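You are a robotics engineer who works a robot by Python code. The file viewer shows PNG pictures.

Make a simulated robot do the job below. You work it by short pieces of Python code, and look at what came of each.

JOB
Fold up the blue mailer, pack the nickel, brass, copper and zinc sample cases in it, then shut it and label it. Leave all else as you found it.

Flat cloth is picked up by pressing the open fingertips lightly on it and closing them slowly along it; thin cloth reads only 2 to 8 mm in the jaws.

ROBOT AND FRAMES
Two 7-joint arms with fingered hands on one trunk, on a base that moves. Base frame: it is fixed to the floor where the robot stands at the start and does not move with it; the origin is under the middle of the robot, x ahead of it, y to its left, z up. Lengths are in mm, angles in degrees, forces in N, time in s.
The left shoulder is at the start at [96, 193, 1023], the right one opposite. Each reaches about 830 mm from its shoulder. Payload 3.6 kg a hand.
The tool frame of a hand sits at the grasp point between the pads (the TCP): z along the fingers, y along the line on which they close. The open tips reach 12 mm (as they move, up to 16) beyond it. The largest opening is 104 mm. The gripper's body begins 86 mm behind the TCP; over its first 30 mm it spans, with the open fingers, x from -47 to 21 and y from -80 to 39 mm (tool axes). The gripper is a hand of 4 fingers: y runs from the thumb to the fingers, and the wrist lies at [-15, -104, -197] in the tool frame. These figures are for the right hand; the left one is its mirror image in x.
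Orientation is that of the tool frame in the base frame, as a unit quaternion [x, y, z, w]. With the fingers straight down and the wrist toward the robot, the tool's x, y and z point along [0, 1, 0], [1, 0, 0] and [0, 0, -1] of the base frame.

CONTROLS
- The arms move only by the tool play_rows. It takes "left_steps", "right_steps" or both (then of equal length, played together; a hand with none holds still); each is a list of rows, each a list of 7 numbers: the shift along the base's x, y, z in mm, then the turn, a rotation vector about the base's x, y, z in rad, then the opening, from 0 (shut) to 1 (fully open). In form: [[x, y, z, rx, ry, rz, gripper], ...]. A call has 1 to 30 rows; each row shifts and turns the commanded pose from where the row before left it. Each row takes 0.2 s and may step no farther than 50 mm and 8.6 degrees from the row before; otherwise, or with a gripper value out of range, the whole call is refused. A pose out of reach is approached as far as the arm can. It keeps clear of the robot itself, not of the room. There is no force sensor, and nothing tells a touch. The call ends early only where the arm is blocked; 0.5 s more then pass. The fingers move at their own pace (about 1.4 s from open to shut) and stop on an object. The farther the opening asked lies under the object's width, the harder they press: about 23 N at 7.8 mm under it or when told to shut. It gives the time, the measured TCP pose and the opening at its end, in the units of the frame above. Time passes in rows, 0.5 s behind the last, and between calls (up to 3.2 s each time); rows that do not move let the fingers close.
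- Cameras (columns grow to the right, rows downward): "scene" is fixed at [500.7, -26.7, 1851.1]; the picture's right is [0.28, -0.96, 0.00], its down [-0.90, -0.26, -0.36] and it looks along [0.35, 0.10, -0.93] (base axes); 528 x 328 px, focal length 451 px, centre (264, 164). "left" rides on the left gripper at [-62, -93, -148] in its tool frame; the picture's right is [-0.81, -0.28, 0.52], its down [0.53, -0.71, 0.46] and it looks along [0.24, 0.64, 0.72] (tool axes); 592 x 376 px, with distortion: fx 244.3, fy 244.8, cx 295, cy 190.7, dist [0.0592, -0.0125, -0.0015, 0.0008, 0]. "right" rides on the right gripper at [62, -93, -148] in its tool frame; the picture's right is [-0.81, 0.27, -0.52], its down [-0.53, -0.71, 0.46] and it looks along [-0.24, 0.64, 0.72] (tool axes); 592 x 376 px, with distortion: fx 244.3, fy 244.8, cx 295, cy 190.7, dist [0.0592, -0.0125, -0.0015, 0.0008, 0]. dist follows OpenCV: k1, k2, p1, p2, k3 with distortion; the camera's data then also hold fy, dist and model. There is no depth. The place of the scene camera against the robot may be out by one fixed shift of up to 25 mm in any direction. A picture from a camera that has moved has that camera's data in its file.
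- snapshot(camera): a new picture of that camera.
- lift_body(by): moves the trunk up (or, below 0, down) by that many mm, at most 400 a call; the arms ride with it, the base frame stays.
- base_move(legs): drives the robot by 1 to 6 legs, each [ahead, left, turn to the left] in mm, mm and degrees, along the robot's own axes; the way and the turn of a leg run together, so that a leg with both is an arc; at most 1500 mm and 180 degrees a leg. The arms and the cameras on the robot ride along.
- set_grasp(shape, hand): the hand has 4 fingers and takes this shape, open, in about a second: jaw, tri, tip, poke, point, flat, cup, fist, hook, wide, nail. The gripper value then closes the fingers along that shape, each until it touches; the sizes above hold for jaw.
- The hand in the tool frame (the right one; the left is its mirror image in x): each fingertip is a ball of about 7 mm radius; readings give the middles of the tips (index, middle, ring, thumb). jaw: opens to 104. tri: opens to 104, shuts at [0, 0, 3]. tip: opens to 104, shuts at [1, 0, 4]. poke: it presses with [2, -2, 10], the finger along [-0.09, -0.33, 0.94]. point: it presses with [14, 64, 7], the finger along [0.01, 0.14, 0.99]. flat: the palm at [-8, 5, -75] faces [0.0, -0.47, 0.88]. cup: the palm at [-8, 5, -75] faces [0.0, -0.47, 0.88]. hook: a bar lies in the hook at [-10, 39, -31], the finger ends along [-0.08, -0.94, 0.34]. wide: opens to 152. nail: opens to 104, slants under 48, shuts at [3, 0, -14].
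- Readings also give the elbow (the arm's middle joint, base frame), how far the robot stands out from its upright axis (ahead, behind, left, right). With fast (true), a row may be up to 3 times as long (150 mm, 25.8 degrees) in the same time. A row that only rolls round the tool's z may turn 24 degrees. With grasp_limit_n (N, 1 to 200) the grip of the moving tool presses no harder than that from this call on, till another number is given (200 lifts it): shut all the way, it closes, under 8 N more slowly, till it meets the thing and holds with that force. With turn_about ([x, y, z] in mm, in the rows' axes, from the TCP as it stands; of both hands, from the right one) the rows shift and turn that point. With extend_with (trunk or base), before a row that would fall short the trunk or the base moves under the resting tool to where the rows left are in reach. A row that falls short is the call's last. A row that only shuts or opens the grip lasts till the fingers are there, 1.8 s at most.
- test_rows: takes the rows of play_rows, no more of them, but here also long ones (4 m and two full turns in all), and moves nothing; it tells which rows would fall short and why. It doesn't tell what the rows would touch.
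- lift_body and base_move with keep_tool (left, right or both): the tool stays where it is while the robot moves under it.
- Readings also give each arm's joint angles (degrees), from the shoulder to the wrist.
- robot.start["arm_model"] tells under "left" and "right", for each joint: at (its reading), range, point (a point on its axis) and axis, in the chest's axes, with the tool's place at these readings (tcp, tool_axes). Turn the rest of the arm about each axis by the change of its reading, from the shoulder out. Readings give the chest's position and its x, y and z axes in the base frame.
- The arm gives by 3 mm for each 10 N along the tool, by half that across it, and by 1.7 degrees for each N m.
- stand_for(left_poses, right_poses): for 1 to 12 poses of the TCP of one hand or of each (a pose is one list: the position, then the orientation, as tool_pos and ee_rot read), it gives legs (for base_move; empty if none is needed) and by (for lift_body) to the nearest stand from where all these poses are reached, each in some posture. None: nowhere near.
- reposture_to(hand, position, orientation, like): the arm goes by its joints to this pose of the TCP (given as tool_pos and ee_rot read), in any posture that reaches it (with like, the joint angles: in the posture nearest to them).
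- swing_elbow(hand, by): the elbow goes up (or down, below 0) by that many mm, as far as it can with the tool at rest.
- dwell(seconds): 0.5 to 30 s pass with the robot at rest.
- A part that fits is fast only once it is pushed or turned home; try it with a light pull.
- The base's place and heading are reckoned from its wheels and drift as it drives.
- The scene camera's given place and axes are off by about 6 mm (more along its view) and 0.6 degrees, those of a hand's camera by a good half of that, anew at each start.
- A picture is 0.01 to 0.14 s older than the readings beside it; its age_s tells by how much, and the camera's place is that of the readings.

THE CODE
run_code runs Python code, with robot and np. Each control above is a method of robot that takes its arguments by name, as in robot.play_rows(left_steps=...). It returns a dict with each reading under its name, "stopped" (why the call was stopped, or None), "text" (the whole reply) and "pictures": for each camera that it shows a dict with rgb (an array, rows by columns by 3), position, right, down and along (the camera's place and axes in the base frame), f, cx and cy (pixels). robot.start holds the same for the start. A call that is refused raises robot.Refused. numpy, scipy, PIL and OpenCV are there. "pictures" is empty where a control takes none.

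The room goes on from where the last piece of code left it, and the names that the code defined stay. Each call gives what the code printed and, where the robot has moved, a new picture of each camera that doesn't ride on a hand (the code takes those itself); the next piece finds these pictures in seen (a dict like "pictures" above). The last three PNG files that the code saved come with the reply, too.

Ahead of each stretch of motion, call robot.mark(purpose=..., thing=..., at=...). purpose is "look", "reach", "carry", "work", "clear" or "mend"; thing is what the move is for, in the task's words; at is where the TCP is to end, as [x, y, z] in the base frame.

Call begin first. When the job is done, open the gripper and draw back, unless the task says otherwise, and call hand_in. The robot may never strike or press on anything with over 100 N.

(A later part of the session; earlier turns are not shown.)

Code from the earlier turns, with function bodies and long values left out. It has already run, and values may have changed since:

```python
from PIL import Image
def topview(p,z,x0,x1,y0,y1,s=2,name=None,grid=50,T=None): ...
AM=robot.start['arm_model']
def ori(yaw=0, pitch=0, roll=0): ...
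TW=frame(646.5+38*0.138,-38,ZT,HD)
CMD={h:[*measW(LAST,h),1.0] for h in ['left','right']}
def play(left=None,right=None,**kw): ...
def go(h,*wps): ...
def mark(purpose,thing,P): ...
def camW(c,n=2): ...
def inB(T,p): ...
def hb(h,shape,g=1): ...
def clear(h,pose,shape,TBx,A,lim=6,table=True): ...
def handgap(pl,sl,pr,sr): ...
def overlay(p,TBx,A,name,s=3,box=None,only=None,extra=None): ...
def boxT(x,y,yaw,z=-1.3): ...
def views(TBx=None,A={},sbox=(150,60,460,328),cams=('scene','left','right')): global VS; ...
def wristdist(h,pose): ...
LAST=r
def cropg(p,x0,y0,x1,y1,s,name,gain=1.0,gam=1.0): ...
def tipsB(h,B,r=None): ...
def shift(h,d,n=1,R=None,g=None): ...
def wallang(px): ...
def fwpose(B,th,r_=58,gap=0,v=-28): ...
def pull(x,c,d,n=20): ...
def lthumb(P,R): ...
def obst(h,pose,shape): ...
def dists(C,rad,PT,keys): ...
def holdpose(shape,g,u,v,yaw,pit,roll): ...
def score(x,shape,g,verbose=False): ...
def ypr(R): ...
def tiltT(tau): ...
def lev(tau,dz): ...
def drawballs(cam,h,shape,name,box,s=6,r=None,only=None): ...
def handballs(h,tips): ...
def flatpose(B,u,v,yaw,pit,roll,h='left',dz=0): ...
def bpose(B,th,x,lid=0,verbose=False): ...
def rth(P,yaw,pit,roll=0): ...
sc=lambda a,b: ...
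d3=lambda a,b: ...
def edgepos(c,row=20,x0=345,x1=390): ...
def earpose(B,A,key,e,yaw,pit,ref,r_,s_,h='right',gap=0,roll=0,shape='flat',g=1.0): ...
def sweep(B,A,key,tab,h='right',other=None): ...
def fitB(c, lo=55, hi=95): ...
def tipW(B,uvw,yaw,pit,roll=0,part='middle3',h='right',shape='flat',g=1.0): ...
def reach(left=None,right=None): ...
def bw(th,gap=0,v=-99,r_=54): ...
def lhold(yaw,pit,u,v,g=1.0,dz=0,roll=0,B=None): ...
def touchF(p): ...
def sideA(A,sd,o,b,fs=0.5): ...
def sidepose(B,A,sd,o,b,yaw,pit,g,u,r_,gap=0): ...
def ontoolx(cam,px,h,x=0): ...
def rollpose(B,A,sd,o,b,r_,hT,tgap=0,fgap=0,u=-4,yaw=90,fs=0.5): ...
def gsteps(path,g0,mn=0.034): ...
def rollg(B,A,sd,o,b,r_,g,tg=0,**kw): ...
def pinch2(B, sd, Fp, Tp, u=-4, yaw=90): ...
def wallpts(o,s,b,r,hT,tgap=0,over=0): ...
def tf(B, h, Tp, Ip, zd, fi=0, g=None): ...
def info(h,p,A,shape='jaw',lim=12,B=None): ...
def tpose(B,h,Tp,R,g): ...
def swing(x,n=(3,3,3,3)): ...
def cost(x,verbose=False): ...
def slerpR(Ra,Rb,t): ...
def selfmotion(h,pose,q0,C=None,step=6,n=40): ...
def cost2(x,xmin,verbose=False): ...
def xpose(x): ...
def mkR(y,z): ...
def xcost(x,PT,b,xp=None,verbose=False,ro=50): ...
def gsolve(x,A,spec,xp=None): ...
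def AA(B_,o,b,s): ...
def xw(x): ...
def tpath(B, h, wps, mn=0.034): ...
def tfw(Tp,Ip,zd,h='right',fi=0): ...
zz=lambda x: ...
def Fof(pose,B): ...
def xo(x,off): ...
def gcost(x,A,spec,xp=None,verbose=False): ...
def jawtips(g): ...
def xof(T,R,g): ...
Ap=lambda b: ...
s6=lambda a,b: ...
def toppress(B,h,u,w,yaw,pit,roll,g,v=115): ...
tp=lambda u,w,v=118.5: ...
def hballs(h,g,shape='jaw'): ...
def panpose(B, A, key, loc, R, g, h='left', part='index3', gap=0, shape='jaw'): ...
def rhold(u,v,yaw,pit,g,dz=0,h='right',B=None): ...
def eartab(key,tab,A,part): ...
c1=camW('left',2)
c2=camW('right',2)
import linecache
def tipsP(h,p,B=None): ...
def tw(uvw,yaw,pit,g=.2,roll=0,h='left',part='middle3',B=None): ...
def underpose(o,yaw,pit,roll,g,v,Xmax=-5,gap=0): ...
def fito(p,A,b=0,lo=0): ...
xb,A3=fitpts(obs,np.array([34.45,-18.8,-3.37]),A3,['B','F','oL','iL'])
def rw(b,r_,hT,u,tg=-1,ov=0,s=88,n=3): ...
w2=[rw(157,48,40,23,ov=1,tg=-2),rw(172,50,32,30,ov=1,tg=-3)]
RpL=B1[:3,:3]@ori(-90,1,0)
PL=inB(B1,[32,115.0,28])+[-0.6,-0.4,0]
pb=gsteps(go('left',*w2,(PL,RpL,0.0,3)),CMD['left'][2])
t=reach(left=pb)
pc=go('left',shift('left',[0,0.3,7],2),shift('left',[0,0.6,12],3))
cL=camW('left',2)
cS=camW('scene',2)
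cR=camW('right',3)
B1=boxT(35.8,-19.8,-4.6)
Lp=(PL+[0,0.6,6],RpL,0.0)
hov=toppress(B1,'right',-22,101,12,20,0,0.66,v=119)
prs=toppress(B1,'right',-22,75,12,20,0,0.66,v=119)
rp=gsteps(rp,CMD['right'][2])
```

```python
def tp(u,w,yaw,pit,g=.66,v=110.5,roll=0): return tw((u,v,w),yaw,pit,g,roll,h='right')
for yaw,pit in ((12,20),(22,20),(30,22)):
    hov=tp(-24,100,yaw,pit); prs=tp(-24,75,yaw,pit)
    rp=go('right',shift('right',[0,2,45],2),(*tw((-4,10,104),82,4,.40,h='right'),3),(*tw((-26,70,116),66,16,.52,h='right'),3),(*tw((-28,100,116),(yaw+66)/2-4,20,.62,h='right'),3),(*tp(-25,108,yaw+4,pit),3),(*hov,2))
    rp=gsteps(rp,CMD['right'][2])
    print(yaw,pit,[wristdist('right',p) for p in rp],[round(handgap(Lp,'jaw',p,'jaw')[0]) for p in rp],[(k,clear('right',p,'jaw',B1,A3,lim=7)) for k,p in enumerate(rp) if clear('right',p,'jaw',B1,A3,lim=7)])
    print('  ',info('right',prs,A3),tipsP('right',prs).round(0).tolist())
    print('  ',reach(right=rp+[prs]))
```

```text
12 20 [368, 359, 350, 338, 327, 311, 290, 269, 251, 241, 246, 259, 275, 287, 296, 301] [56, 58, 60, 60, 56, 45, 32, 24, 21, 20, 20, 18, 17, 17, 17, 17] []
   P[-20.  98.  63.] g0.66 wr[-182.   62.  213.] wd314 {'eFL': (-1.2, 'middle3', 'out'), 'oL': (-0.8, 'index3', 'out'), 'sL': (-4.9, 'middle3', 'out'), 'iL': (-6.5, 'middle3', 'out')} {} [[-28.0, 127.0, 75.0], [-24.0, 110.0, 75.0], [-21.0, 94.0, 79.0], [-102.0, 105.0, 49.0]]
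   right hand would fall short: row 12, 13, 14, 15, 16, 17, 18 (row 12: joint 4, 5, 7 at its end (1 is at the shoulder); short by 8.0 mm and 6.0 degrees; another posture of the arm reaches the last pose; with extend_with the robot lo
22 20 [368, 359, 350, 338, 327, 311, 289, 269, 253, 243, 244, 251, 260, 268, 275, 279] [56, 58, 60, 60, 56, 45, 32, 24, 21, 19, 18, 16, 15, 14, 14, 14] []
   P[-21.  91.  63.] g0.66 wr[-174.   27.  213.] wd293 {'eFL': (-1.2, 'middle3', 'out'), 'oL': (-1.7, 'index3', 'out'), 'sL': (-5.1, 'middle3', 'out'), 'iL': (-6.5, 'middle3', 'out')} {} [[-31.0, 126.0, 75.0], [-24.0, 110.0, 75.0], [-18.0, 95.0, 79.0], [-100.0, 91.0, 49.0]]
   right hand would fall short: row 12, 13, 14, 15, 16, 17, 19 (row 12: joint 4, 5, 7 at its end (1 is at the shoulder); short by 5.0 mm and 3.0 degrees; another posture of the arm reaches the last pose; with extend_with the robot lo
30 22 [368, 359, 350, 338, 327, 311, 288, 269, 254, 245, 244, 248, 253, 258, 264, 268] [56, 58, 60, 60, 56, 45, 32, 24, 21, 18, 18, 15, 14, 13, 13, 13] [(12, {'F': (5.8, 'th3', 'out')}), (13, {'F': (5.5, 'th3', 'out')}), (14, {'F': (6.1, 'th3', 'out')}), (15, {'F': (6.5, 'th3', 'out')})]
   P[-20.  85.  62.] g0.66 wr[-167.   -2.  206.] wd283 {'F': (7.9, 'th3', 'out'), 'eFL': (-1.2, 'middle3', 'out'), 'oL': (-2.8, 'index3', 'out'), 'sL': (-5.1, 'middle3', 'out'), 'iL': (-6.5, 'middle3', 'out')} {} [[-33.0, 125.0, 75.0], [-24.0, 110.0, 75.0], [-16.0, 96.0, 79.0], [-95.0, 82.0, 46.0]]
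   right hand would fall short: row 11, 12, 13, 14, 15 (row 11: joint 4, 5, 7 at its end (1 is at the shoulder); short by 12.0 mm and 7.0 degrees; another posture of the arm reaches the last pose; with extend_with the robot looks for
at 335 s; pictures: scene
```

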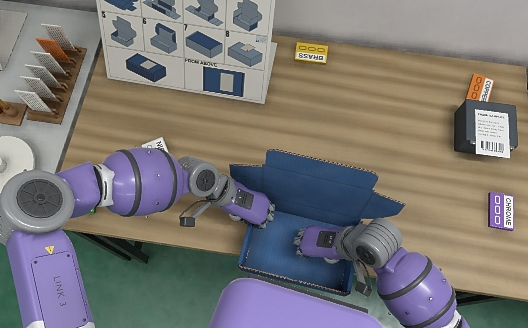

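```python
print(AM['right']['range']); print(LAST['right_joint angles'])
for yaw,pit,g,roll,u in ((88,5,.34,0,-36),(88,15,.34,0,-36),(88,25,.34,0,-36),(75,15,.34,0,-34),(88,15,.2,0,-36),(88,15,.34,10,-30),(88,15,.34,-10,-30),(98,15,.34,0,-34)):
    hov=tp(u,98,yaw,pit,g,v=115,roll=roll); prs=tp(u,77,yaw,pit,g,v=115,roll=roll); con=tp(u,87,yaw,pit,g,v=115,roll=roll)
    rp=go('right',shift('right',[0,2,45],2),(*tw((-12,15,100),86,4,.34,h='right'),3),(*tw((u,85,108),yaw,pit,g,roll,h='right'),3),(*hov,3))
    print(yaw,pit,g,roll,[wristdist('right',p) for p in rp][-4:],handgap(Lp,'jaw',con,'jaw'),clear('right',con,'jaw',B1,A3,lim=9),tipsP('right',con).round(0).tolist())
    print('  ',reach(right=rp+[prs])[:120])
```

```text
[[-66.0, 170.0], [-23.0, 147.0], [-147.0, 147.0], [2.0, 144.0], [-164.0, 164.0], [-115.0, 115.0], [-172.0, 172.0]]
[52.2, 37.9, -40.0, 114.8, -117.1, 79.6, 148.0]
88 5 0.34 0 [328, 333, 339, 343] (13.8, 'palm', 'ring1') {'eFL': (6.5, 'index3', 'out'), 'oL': (2.8, 'middle3', 'in'), 'sL': (0.9, 'middle3', 'out'), 'iL': (2.4, 'middle3', 'in')} [[-53.0, 115.0, 87.0], [-36.0, 115.0, 87.0], [-20.0, 115.0, 91.0], [-48.0, 67.0, 84.0]]
   every row is in reach
88 15 0.34 0 [327, 331, 336, 339] (14.8, 'palm', 'ring1') {'eFL': (6.5, 'index3', 'out'), 'oL': (2.8, 'middle3', 'in'), 'sL': (0.9, 'middle3', 'out'), 'iL': (2.4, 'middle3', 'in')} [[-53.0, 115.0, 87.0], [-36.0, 115.0, 87.0], [-20.0, 114.0, 91.0], [-48.0, 68.0, 76.0]]
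   every row is in reach
88 25 0.34 0 [334, 337, 342, 345] (14.8, 'palm', 'ring1') {'eFL': (6.4, 'index3', 'out'), 'oL': (2.8, 'index3', 'in'), 'sL': (0.9, 'middle3', 'out'), 'iL': (2.4, 'middle3', 'in')} [[-53.0, 115.0, 87.0], [-36.0, 115.0, 87.0], [-20.0, 113.0, 91.0], [-48.0, 71.0, 67.0]]
   every row is in reach
75 15 0.34 0 [295, 300, 306, 309] (10.9, 'palm', 'ring1') {'F': (7.1, 'th2', 'in'), 'eFL': (7.6, 'index3', 'out'), 'oL': (2.6, 'index3', 'out'), 'sL': (0.9, 'middle3', 'out'), 'iL': (2.4, 'middle3', 'in')} [[-50.0, 119.0, 87.0], [-34.0, 115.0, 87.0], [-18.0, 110.0, 91.0], [-57.0, 72.0, 76.0]]
   every row is in reach
88 15 0.2 0 [328, 333, 338, 341] (14.8, 'palm', 'ring1') {'eFL': (6.5, 'index3', 'out'), 'oL': (2.8, 'index3', 'in'), 'sL': (0.9, 'middle3', 'out'), 'iL': (2.4, 'middle3', 'in')} [[-53.0, 115.0, 87.0], [-36.0, 115.0, 87.0], [-20.0, 114.0, 91.0], [-48.0, 82.0, 79.0]]
   every row is in reach
88 15 0.34 10 [358, 362, 367, 370] (-1.0, 'palm', 'ring1') {'eFL': (8.7, 'middle3', 'out'), 'oL': (2.8, 'middle3', 'in'), 'sL': (0.9, 'middle3', 'out'), 'iL': (2.4, 'middle3', 'in')} [[-47.0, 115.0, 90.0], [-30.0, 115.0, 87.0], [-13.0, 114.0, 88.0], [-44.0, 68.0, 78.0]]
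   every row is in reach
88 15 0.34 -10 [308, 313, 318, 322] (16.9, 'palm', 'ring2') {'eFL': (4.2, 'index3', 'out'), 'oL': (0.0, 'index3', 'in'), 'sL': (-1.9, 'index3', 'out'), 'iL': (-0.3, 'index3', 'in')} [[-47.0, 115.0, 84.0], [-30.0, 115.0, 87.0], [-15.0, 114.0, 94.0], [-40.0, 68.0, 74.0]]
   every row is in reach
98 15 0.34 0 [357, 361, 365, 369] (13.7, 'palm', 'ring1') {'eFL': (6.6, 'index3', 'out'), 'oL': (2.8, 'middle3', 'in'), 'sL': (0.9, 'middle3', 'out'), 'iL': (2.4, 'middle3', 'in')} [[-51.0, 112.0, 87.0], [-34.0, 115.0, 87.0], [-18.0, 117.0, 91.0], [-38.0, 66.0, 76.0]]
   every row is in reach
at 335 s; pictures: scene
```

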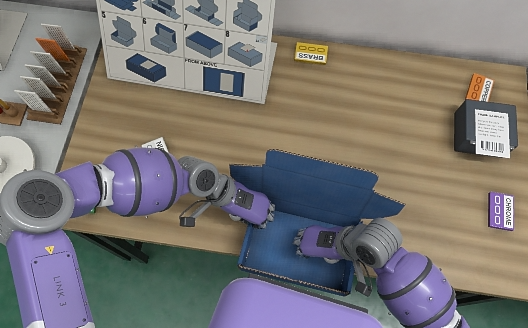

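```python
u=-31; yaw,pit=86,4
hov=tp(u,93,yaw,pit,.34,v=113.5)
rp=go('right',shift('right',[0,0,10],2),shift('right',[0,4,55],2),(*tw((-12,25,100),86,2,.34,h='right'),2),(*tw((u+2,92,104),yaw,pit,.34,h='right'),3),(*hov,3))
lp=go('left',shift('left',[-0.5,0.3,-5.5],2))
print([round(handgap(Lp,'jaw',p,'jaw')[0]) for p in rp],[(k,clear('right',p,'jaw',B1,A3,lim=7)) for k,p in enumerate(rp) if clear('right',p,'jaw',B1,A3,lim=7)])
t=reach(left=lp,right=rp); print(t)
if t.startswith('every'):
    mark('reach','top of the left side wall',rp[-1][0])
    r=play(left=lp,right=rp); print('L',tipsB('left',B1).round(1),'R',tipsB('right',B1).round(1))
    views(B1,A3)
```

```text
[60, 58, 56, 58, 54, 41, 22, 10, 8, 9, 9, 9] [(0, {'base': (-5.0, 'middle3', 'in'), 'table': (-1.7, 'middle3')}), (1, {'base': (2.0, 'middle3', 'in'), 'table': (5.3, 'middle3')}), (11, {'sL': (6.9, 'middle3', 'out')})]
every row is in reach
t 338.7 stopped: None chest [324.0, -59.9, 1195.6]
left W [78.34 94.08 33.52] err [2.81 0.71 0.32] [ 0.06 -0.21  0.04] w 9.6 q [125.0, 35.5, -132.2, 97.8, -39.0, 28.7, 105.7] 
   tips [[-5.8, 10.7, 3.9], [11.2, 12.2, 3.7], [27.8, 12.8, -0.5], [-1.1, -6.8, 1.1]]
right W [-1.57 71.69 91.32] err [-1.01 -0.94 -2.66] [ 0.15  0.13 -0.16] w 35.6 q [58.0, 21.6, -44.8, 121.8, -123.7, 83.5, 165.5] 
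   tips [[6.2, 24.9, 4.4], [-10.8, 24.6, 3.6], [-27.4, 25.3, -0.2], [0.2, -24.8, 3.1]]
L [[ 27.5 106.1  31.1]
 [ 44.5 104.7  31.4]
 [ 61.1 104.2  35.6]
 [ 32.2 123.7  33.6]] R [[-48.9 113.7  90. ]
 [-32.  112.1  90.8]
 [-15.4 111.4  94.6]
 [-46.6  63.8  87.7]]
at 339 s; pictures: scene, a.png, b.png, c.png
```

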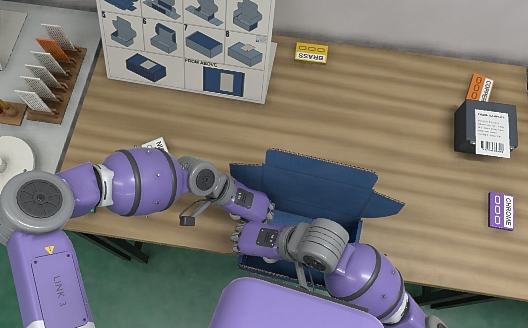

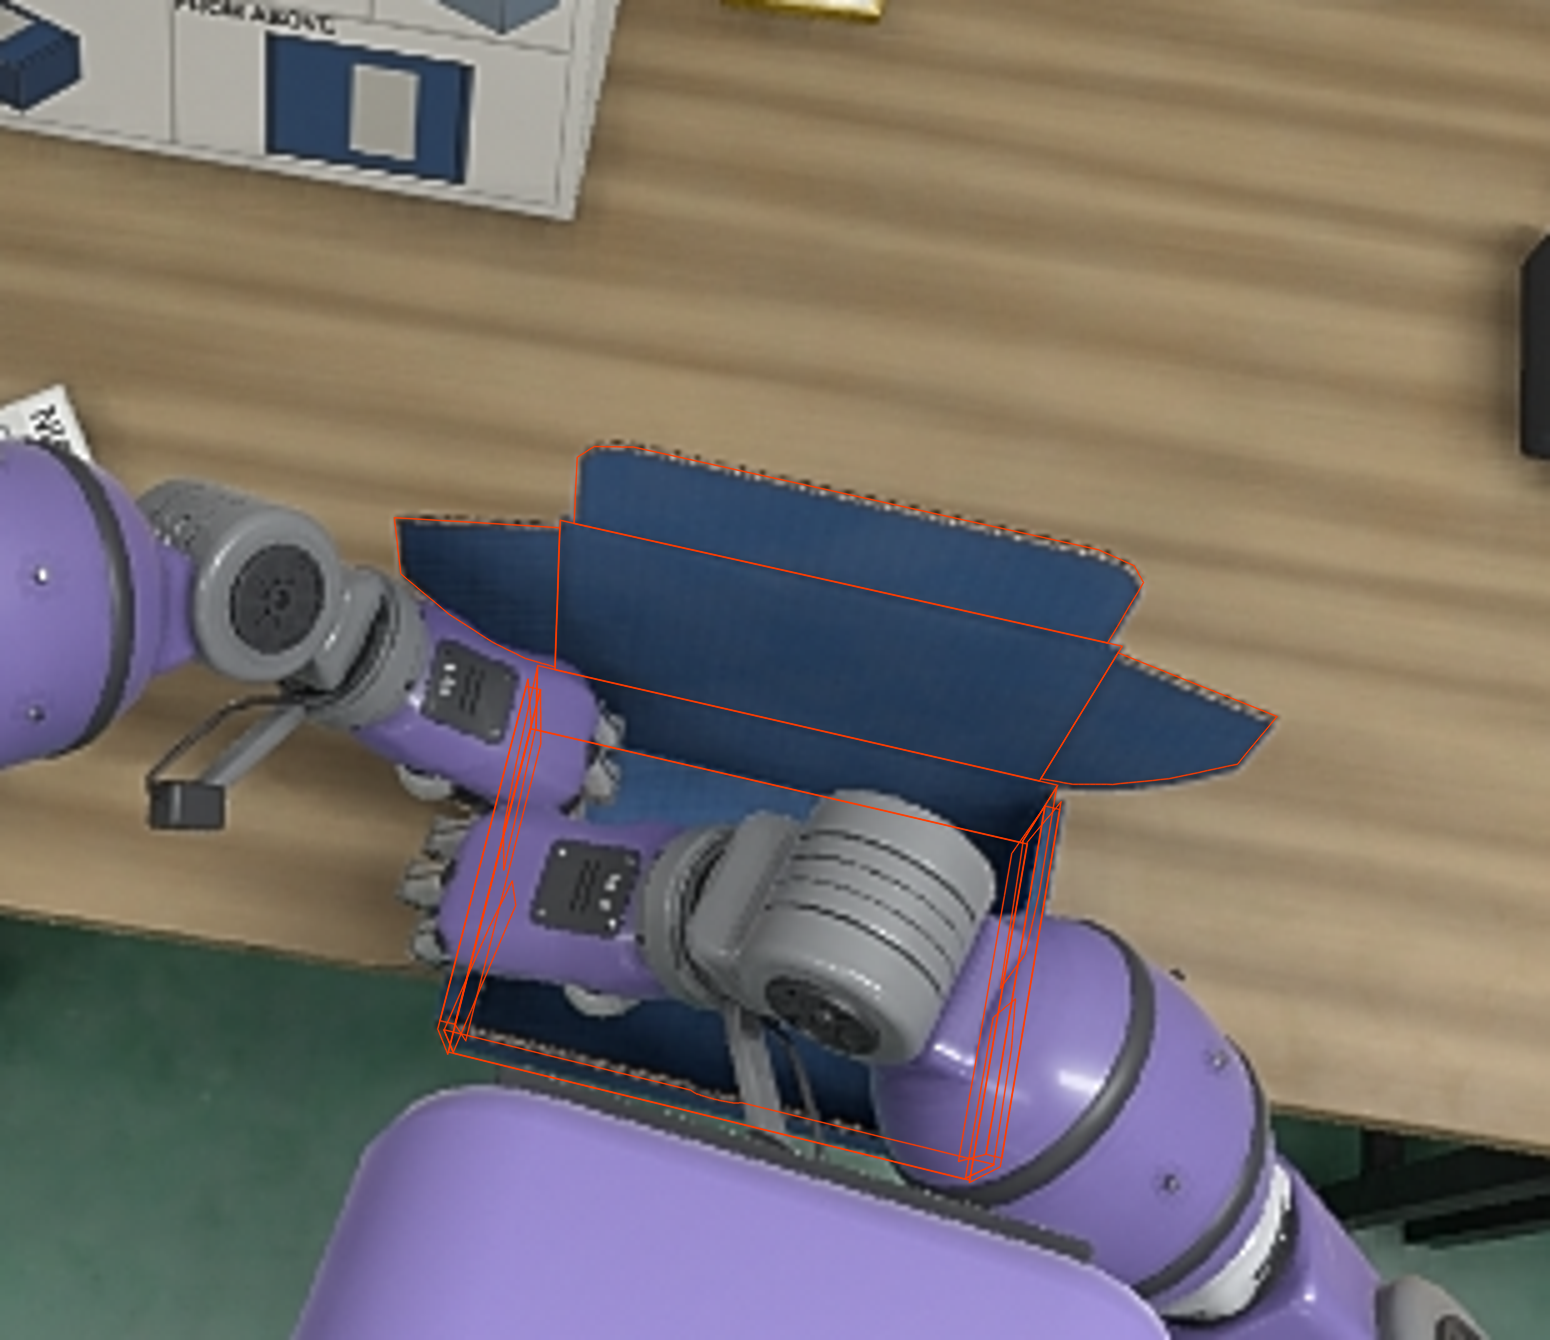

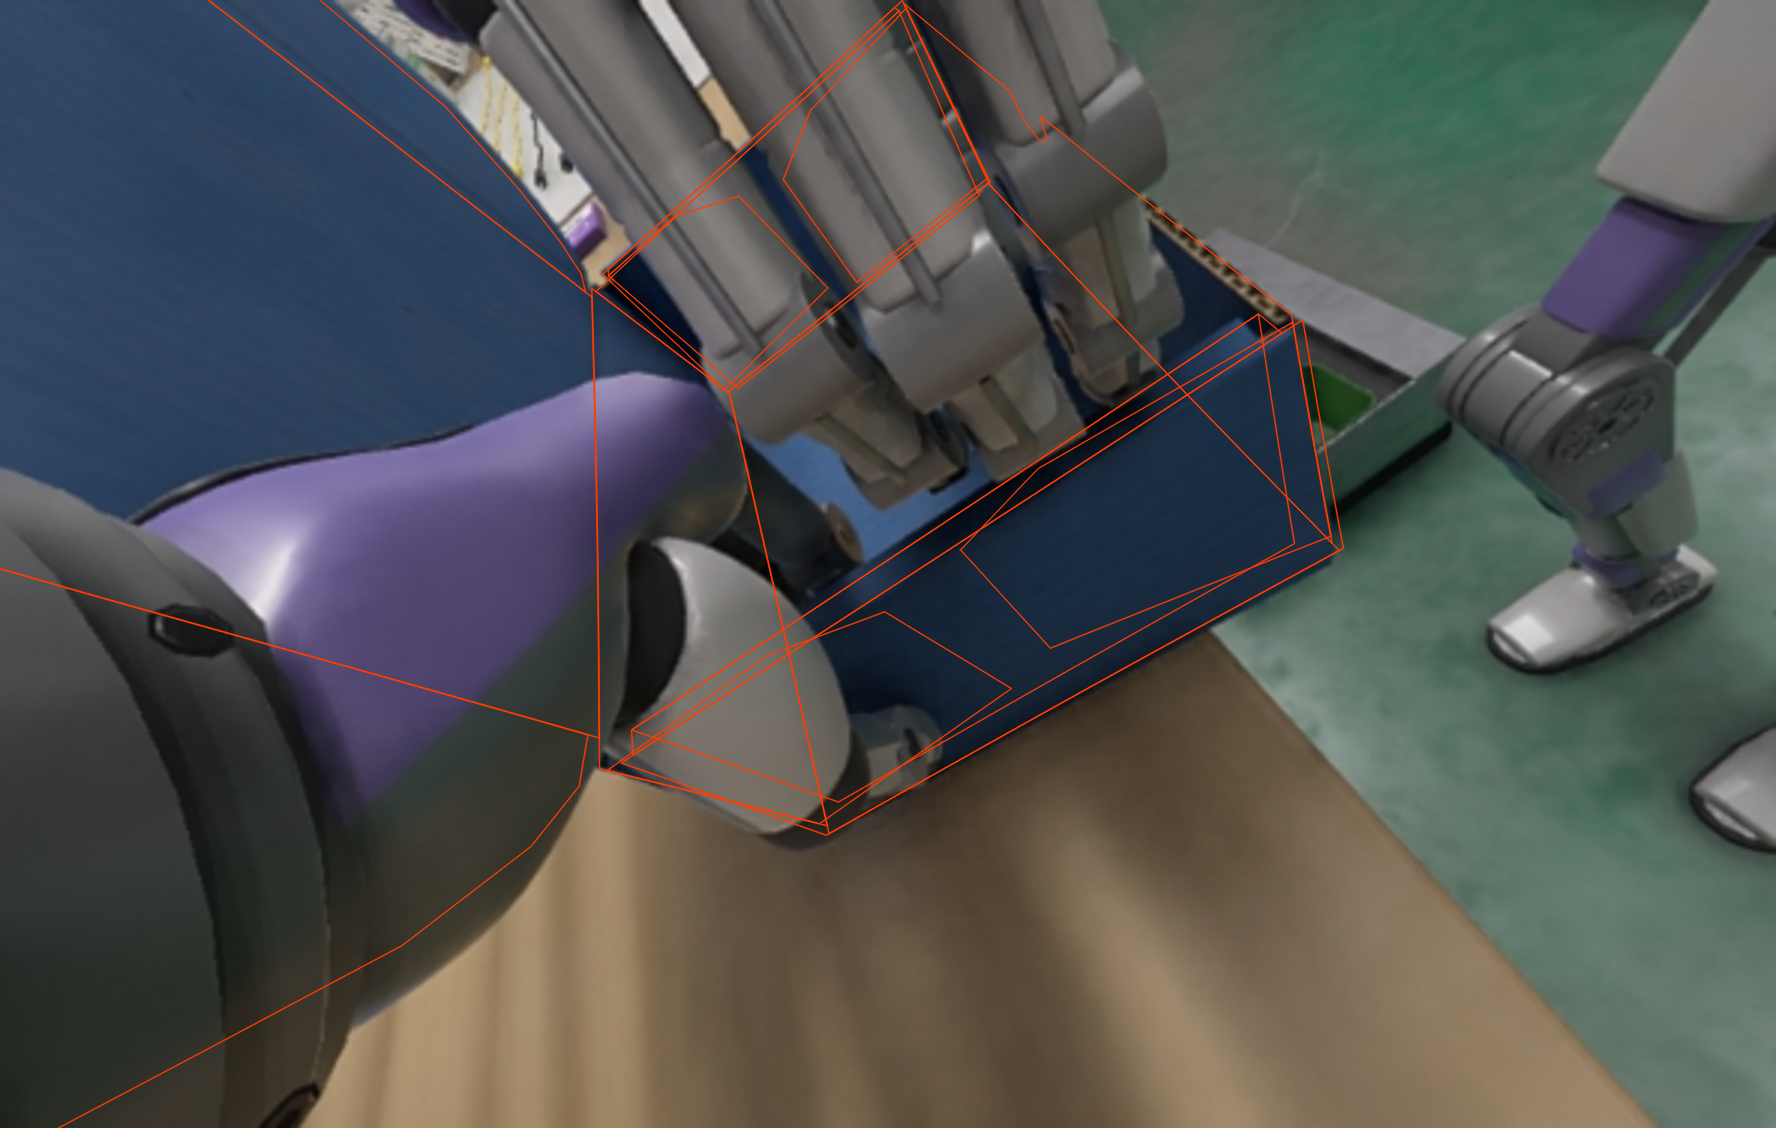

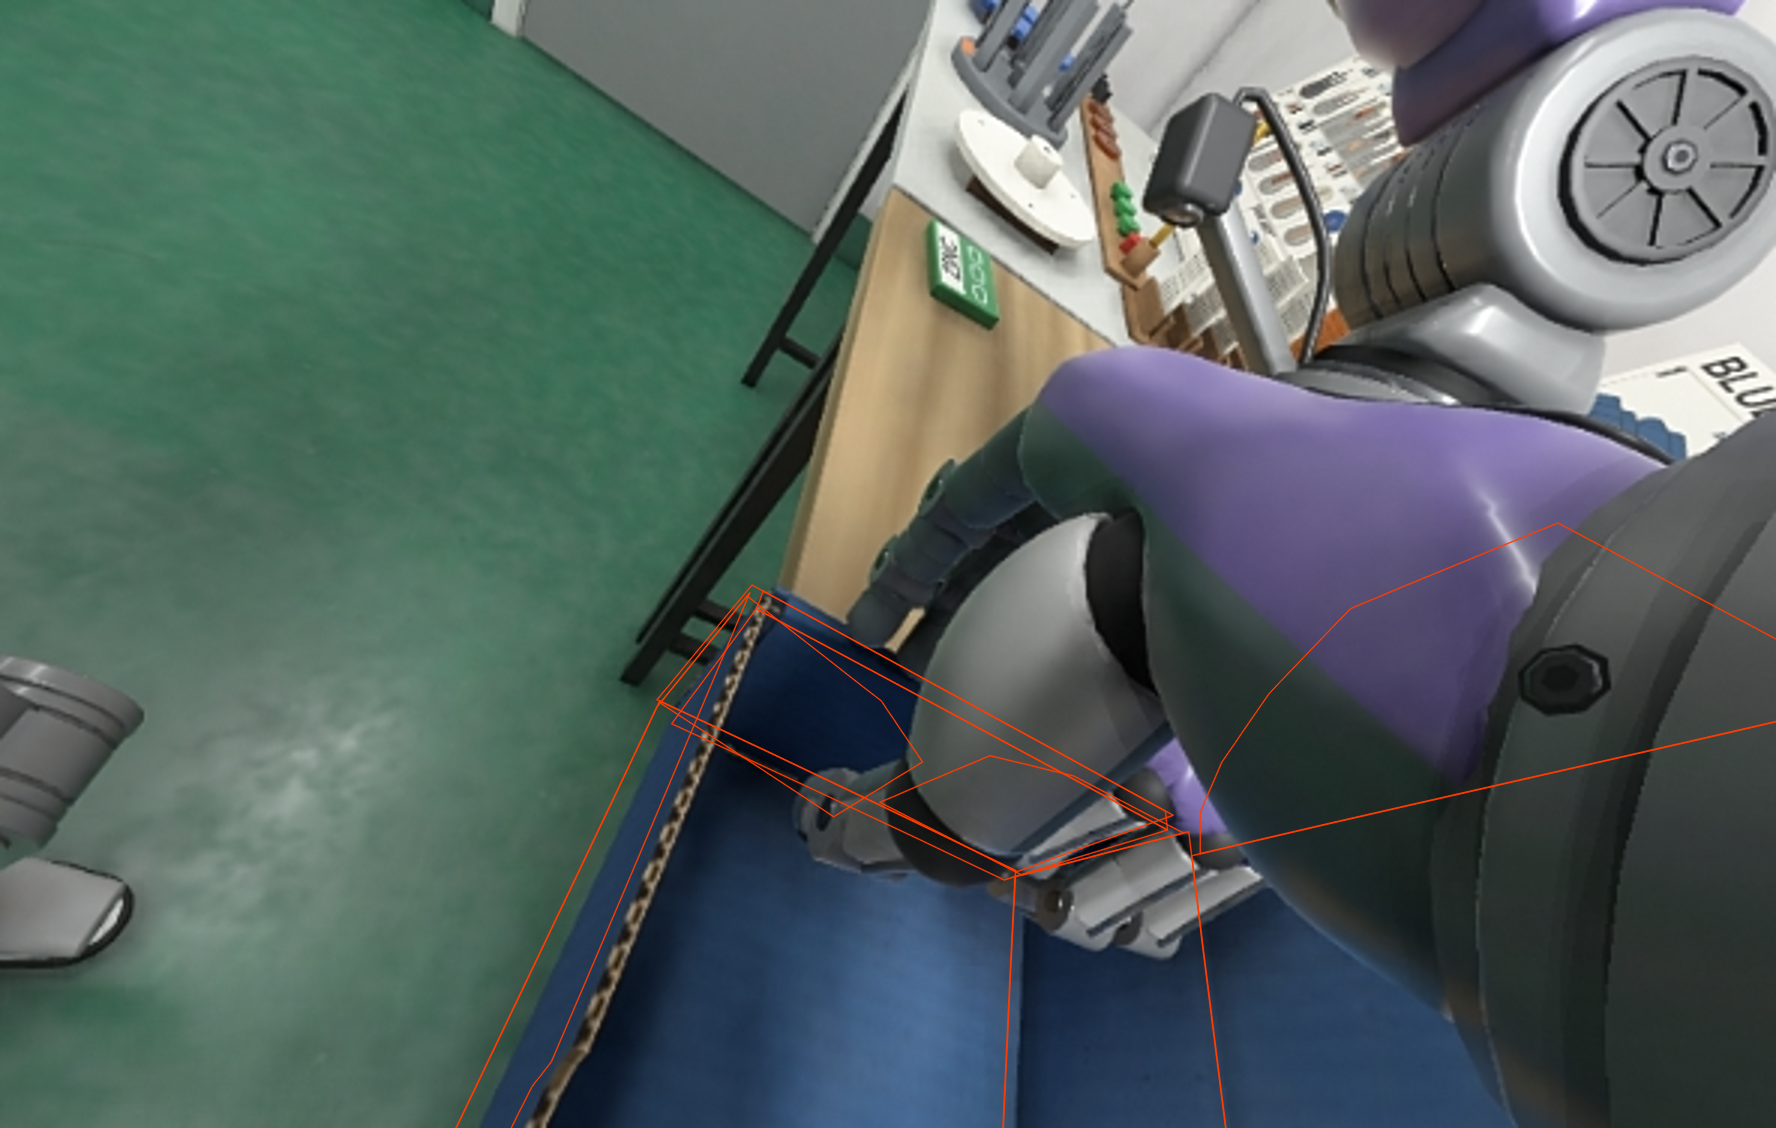

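```python
rp=go('right',shift('right',[1,2.2,-3],2),shift('right',[1,2.5,-14.5],4))
lp=[tuple(CMD['left'])]*2+go('left',shift('left',[0,0,-2.5],4))
mark('work','top of the left side wall',rp[-1][0])
r=play(left=lp,right=rp); print('L',tipsB('left',B1).round(1),'R',tipsB('right',B1).round(1))
cL=camW('left',2); cS=camW('scene',1); cR=camW('right',4); print('B',fitB(cS,55,99))
cropg(cL,250,60,460,260,5,'a.png',gain=1.5,gam=0.7); cropg(cR,215,180,330,300,9,'c.png',gain=1.9,gam=0.65)
```

```text
t 340.3 stopped: None chest [324.8, -60.6, 1196.4]
left W [77.93 94.74 32.72] err [2.4  1.37 2.02] [ 0.18 -0.22 -0.08] w 9.9 q [124.7, 35.3, -132.1, 97.5, -39.0, 28.8, 105.5] 
   tips [[-6.2, 10.6, 3.8], [12.2, 11.2, 2.4], [27.0, 13.0, 0.5], [-1.1, -6.8, 1.1]]
right W [-1.   77.26 85.62] err [-1.44  2.13  6.14] [ 1.28 -0.85 -0.08] w 36.3 q [56.6, 21.7, -45.0, 121.4, -125.0, 81.1, 164.0] 
   tips [[5.8, 24.1, 3.7], [-11.3, 23.1, 2.0], [-27.4, 25.3, -0.2], [0.2, -24.8, 3.1]]
L [[ 26.6 106.9  30.4]
 [ 45.  106.3  31.8]
 [ 59.8 104.6  33.8]
 [ 31.7 124.3  32.8]] R [[-48.5 118.5  85.4]
 [-31.5 116.1  87.2]
 [-15.4 117.   89.8]
 [-46.3  69.5  81.5]]
B 84.5
at 340 s; pictures: scene, a.png, c.png
```

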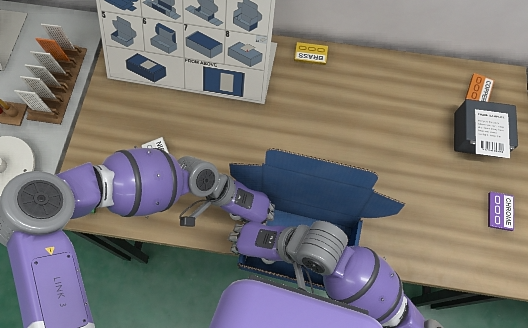

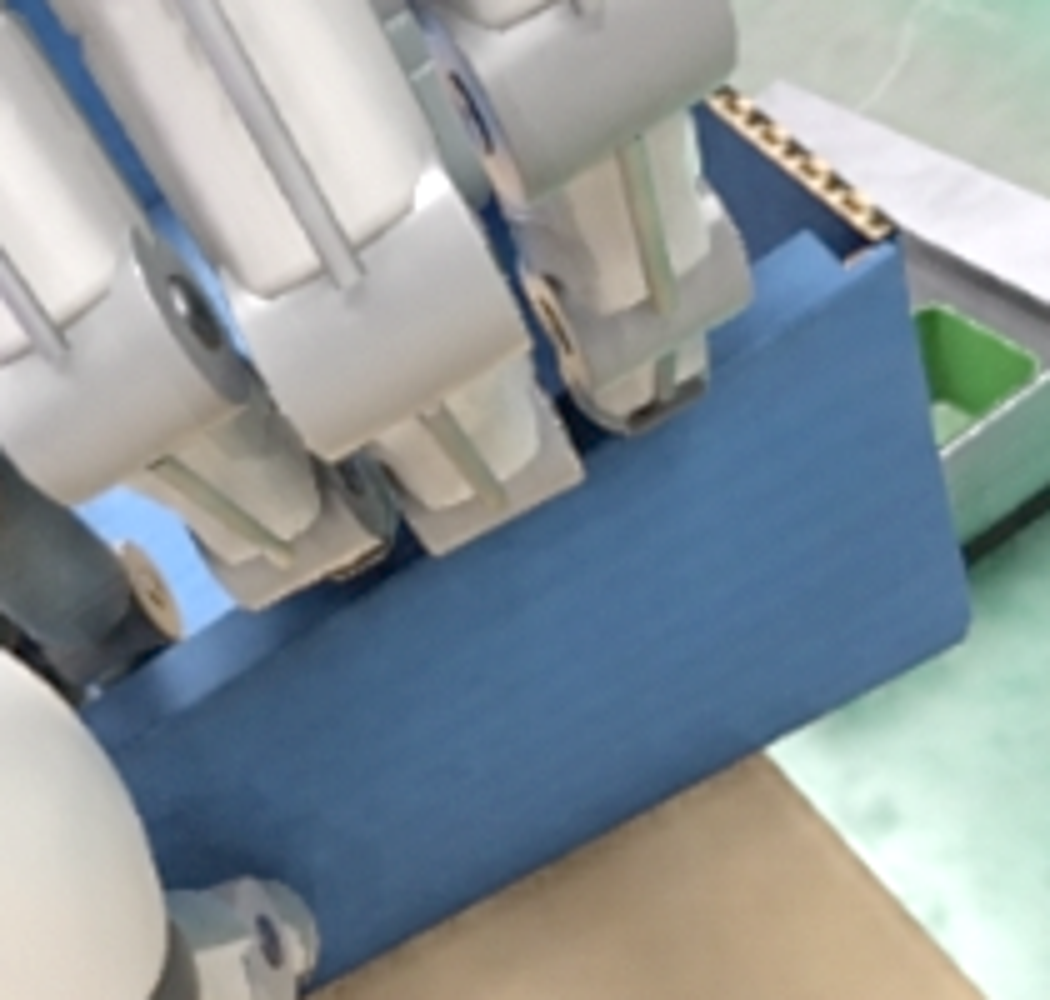

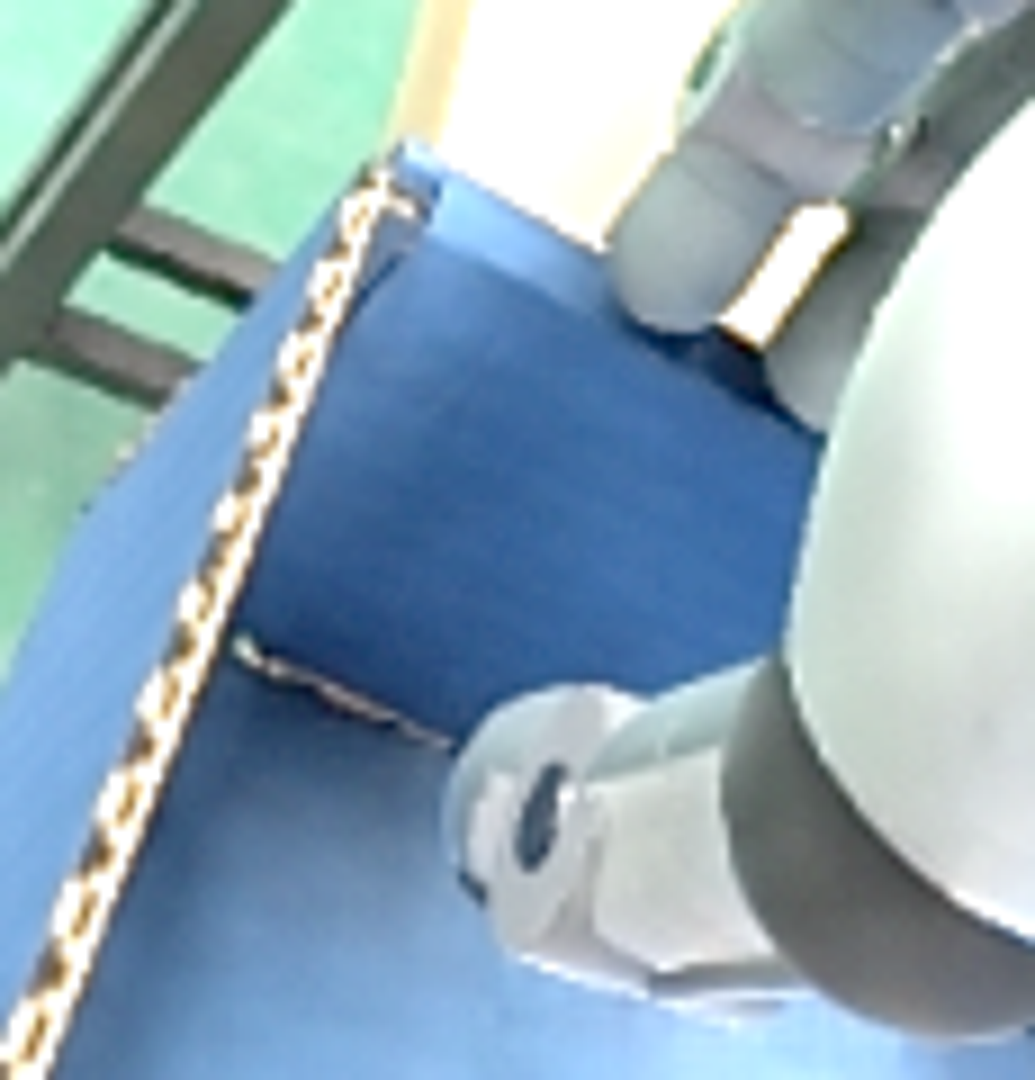

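```python
rp=go('right',shift('right',[0,-3.5,-1.5],3))
lp=go('left',shift('left',[0,-1,-1.5],3),shift('left',[0,-1.5,1],2,g=0.07),shift('left',[0,-2,3],2,g=0.14),shift('left',[0,-2,7],3,g=0.34))
mark('work','tabs of the left inner wall',lp[-1][0])
r=play(left=lp,right=rp); print('L',tipsB('left',B1).round(1),'R',tipsB('right',B1).round(1))
cL=camW('left',2); cS=camW('scene',1); cR=camW('right',4); print('B',fitB(cS,55,99))
cropg(cL,250,60,460,260,5,'a.png',gain=1.5,gam=0.7); cropg(cR,215,180,330,300,9,'c.png',gain=1.9,gam=0.65)
```

```text
t 342.8 stopped: None chest [325.2, -60.5, 1196.3]
left W [74.11 94.16 38.12] err [-1.42  2.79  0.42] [ 0.31 -0.    0.15] w 35.0 q [125.8, 35.2, -132.6, 98.4, -39.0, 28.6, 106.4] 
   tips [[-6.5, 24.1, 3.9], [11.3, 23.3, 3.1], [27.3, 24.5, -0.1], [0.1, -24.6, 2.5]]
right W [-1.27 75.28 85.52] err [-1.71  3.65  7.54] [ 1.6  -1.02  0.15] w 35.9 q [56.3, 22.3, -44.6, 121.9, -124.4, 80.9, 163.6] 
   tips [[6.5, 24.5, 3.5], [-11.2, 24.2, 4.2], [-27.4, 25.3, -0.2], [0.2, -24.8, 3.1]]
L [[ 22.7  92.5  35.8]
 [ 40.5  93.4  36.6]
 [ 56.5  92.3  39.8]
 [ 29.  141.2  36.6]] R [[-49.4 116.9  85.7]
 [-31.7 115.5  85.2]
 [-15.6 115.1  89.9]
 [-46.3  67.5  81.3]]
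B 84.5
at 343 s; pictures: scene, a.png, c.png
```

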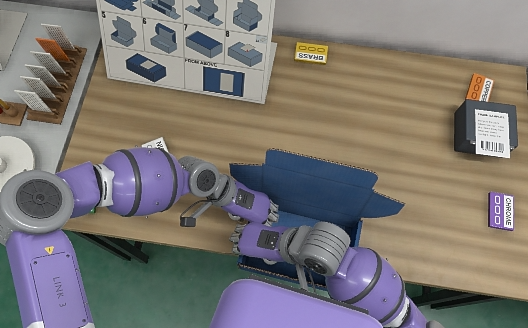

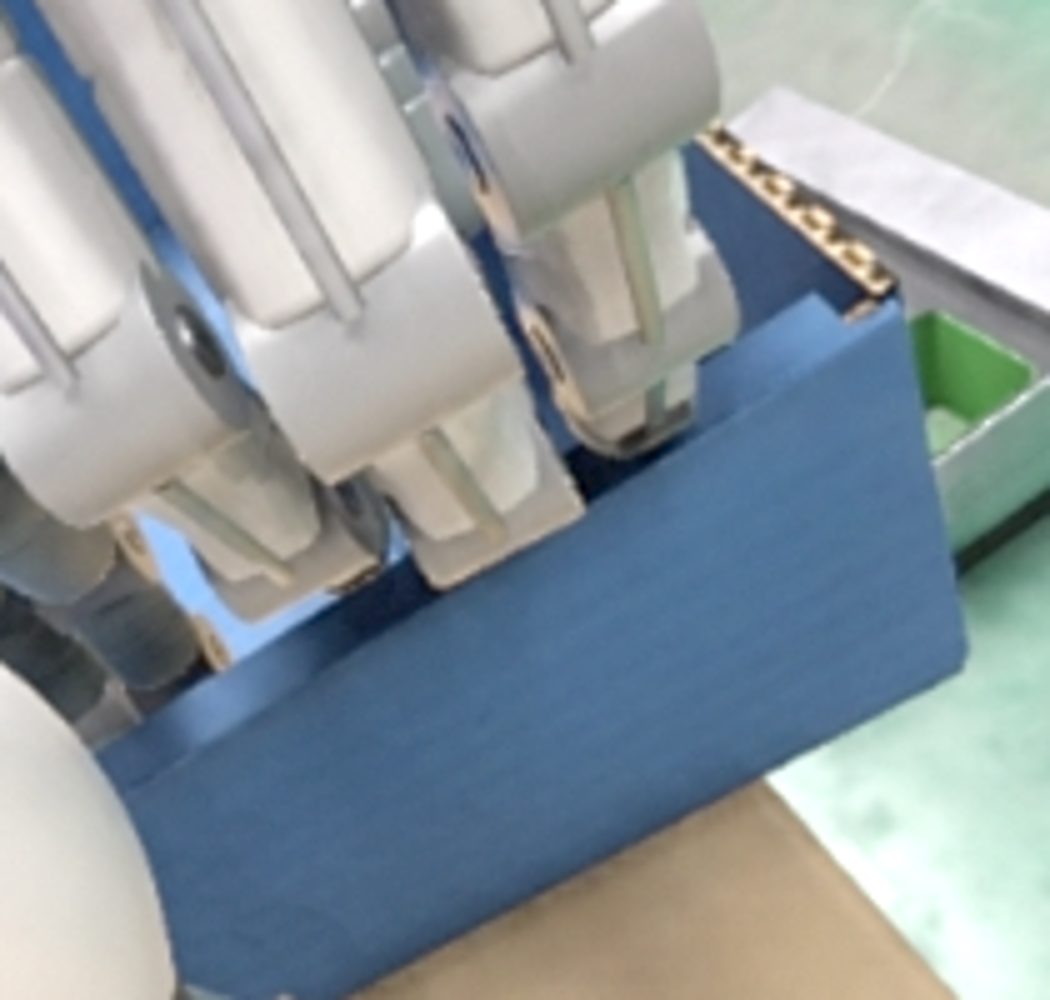

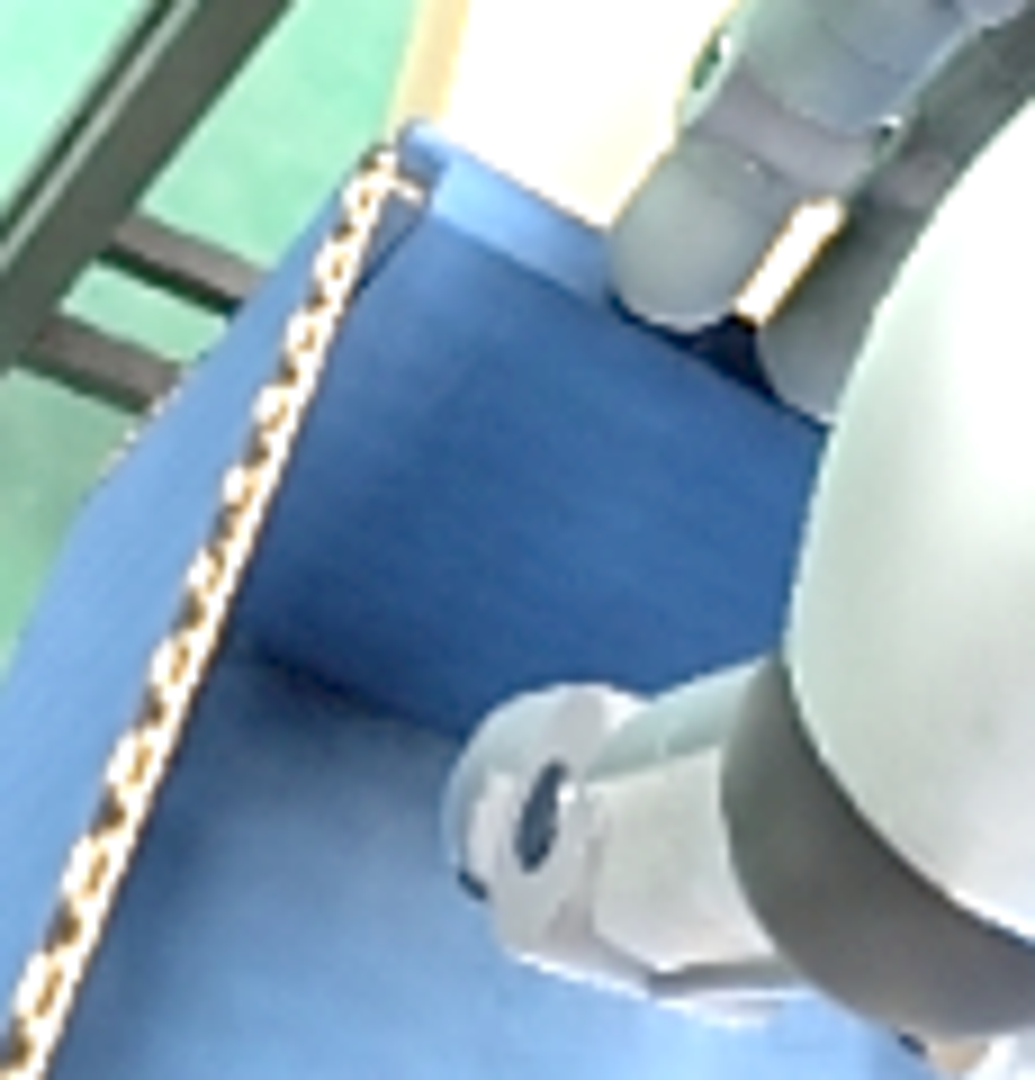

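```python
print(LAST['text'])
print({k:v for k,v in robot.start.items() if k not in('pictures','text','arm_model')})
print(TW.round(3)); cS=camW('scene',6); print(cS['position'])
topview(cS,12,-60,700,-650,680,s=1.3,name='a.png',grid=100)
```

```text
clock: 342.8
left_tool_pos: [712.3, 65.4, 840.9]
left_ee_rot: [1.0, 0.031, 0.0, 0.006]
left_gripper_width: 35.0
left_shape: jaw
left_fingertips: [[-6.5, 24.1, 3.9], [11.3, 23.3, 3.1], [27.3, 24.5, -0.1], [0.1, -24.6, 2.5]]
left_joint angles: [125.8, 35.2, -132.6, 98.4, -39.0, 28.6, 106.4]
left_elbow: [555.5, 333.9, 1209.5]
right_tool_pos: [640.2, 36.4, 888.3]
right_ee_rot: [0.005, 0.999, 0.05, 0.007]
right_gripper_width: 35.9
right_shape: jaw
right_fingertips: [[6.5, 24.5, 3.5], [-11.2, 24.2, 4.2], [-27.4, 25.3, -0.2], [0.2, -24.8, 3.1]]
right_joint angles: [56.3, 22.3, -44.6, 121.9, -124.4, 80.9, 163.6]
right_elbow: [548.3, -323.5, 941.4]
left joints allow a turn about the tool's z of: [160.0, -20.0]
right joints allow a turn about the tool's z of: [30.0, -170.0]
trunk travel left (down, up): [-418.0, 119.0]
robot x, y, heading: [277.7, -64.1, 7.9]
stands out: [530.0, 260.0, 433.0, 364.0]
chest position: [325.2, -60.5, 1196.3]
chest axes: [[0.8861, 0.1284, -0.4454], [-0.1433, 0.9897, 0.0002], [0.4408, 0.0636, 0.8953]]
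{'stopped': None, 'clock': 0.0, 'left_tool_pos': [552.4, 146.0, 1016.6], 'left_ee_rot': [0.707, 0.707, 0.0, 0.0], 'left_gripper_width': 103.8, 'left_shape': 'jaw', 'left_fingertips': [[-5.3, 58.0, 3.7], [11.0, 58.9, 4.4], [27.6, 59.5, -0.5], [0.3, -59.1, 2.6]], 'left_joint angles': [120.5, 34.7, -43.0, 107.7, 59.7, -115.2, 51.3], 'left_elbow': [367.1, 354.7, 1011.9], 'right_tool_pos': [453.2, -244.5, 995.9], 'right_ee_rot': [0.706, 0.708, -0.001, 0.0], 'right_gripper_width': 103.5, 'right_shape': 'jaw', 'right_fingertips': [[6.3, 57.8, 3.5], [-10.6, 58.8, 3.7], [-28.1, 59.7, -0.4], [-0.8, -58.8, 1.8]], 'right_joint angles': [35.1, 123.5, 24.3, 128.8, 99.8, -59.6, 54.0], 'right_elbow': [125.7, -443.5, 1204.3], 'trunk travel left (down, up)': [-250.0, 286.0], 'robot x, y, heading': [0.4, -1.1, 0.0], 'stands out': [628.0, 292.0, 430.0, 525.0], 'chest position': [80.3, -0.3, 1035.5], 'chest axes': [[0.8012, 0.0, -0.5984], [0.0, 1.0, 0.0], [0.5984, 0.0, 0.8012]]}
[[  0.99  -0.14   0.   651.74]
 [  0.14   0.99   0.   -38.  ]
 [  0.     0.     1.   802.78]
 [  0.     0.     0.     1.  ]]
[-160.83   26.59 1032.46]
at 343 s; pictures: a.png
```

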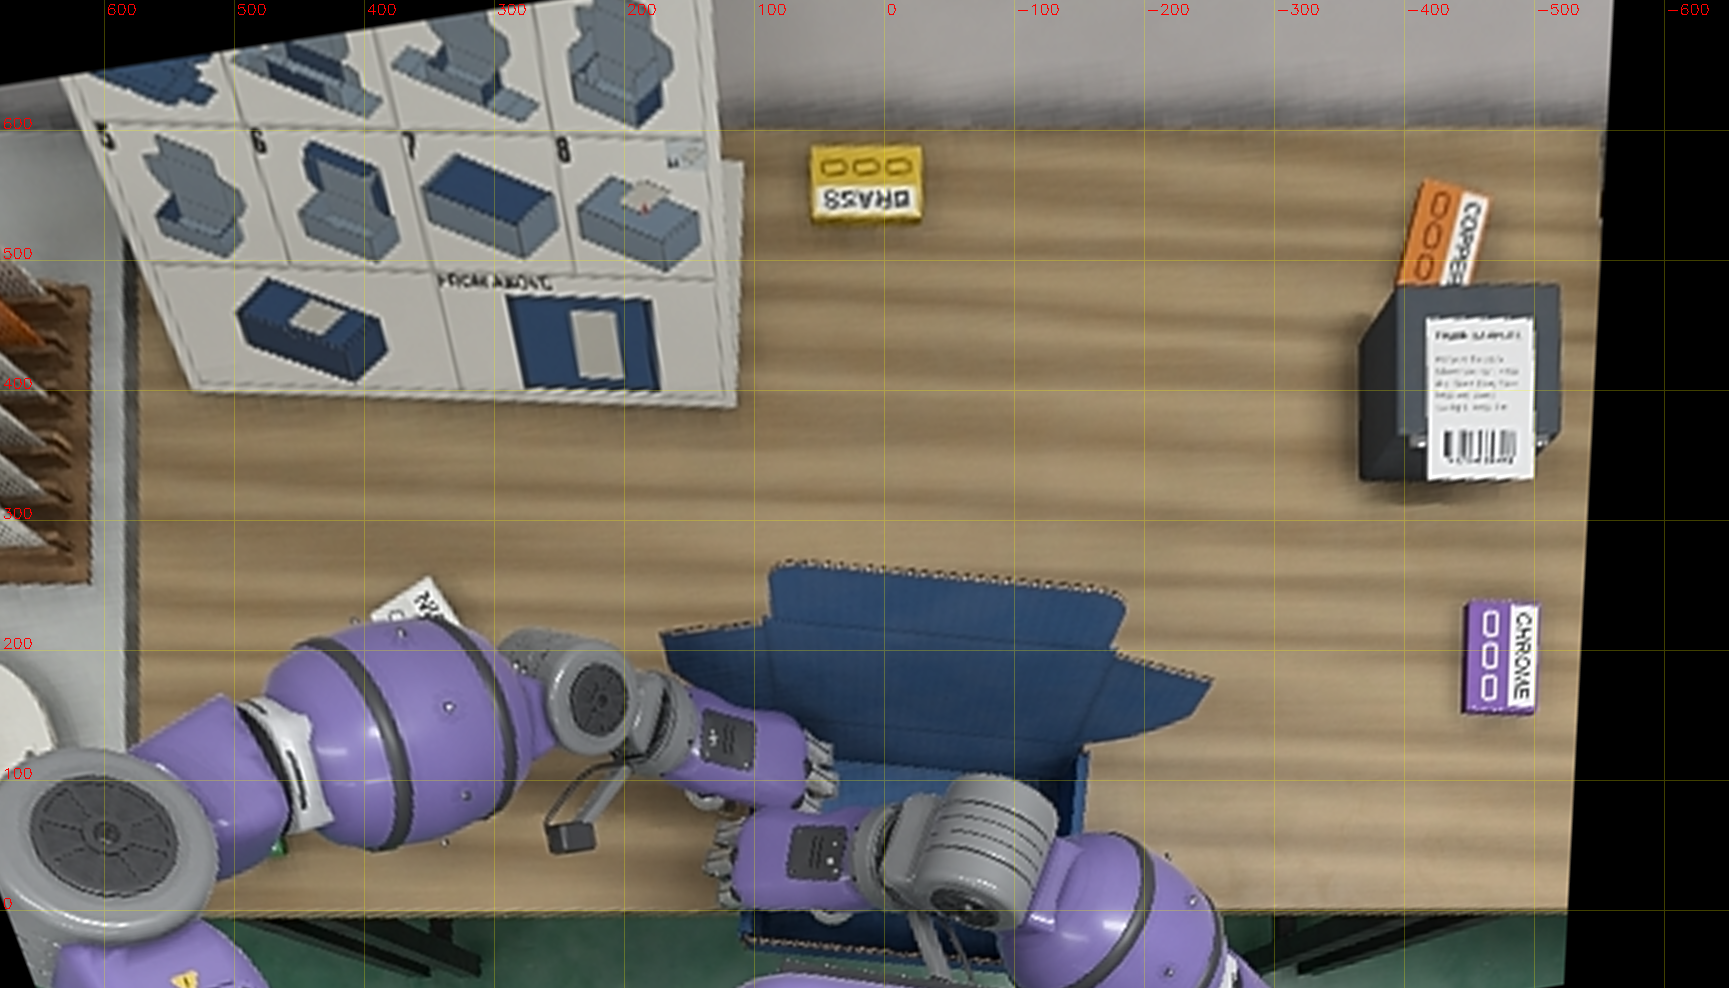

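```python
cL=camW('left',3); cR=camW('right',3)
a=topview(cL,-802.8,-800,500,-900,600,s=0.7,grid=100); b=topview(cR,-802.8,-800,500,-400,1000,s=0.7,grid=100)
Image.fromarray(a).save('a.png'); Image.fromarray(b).save('b.png')
for k in ('c1','c2'):
    print(k,globals()[k]['position'])
print(cL['position'],cR['position'])
Image.fromarray(np.concatenate([topview(c1,-802.8,-800,500,-900,600,s=0.55,grid=100),topview(c2,-802.8,-800,500,-700,800,s=0.55,grid=100)],1)).save('c.png')
```

```text
c1 [-162.21  312.99  120.84]
c2 [ -42.85 -127.57  167.8 ]
[ 20.01 190.1  184.87] [-74.12 -19.99 220.49]
at 343 s; pictures: a.png, b.png, c.png
```

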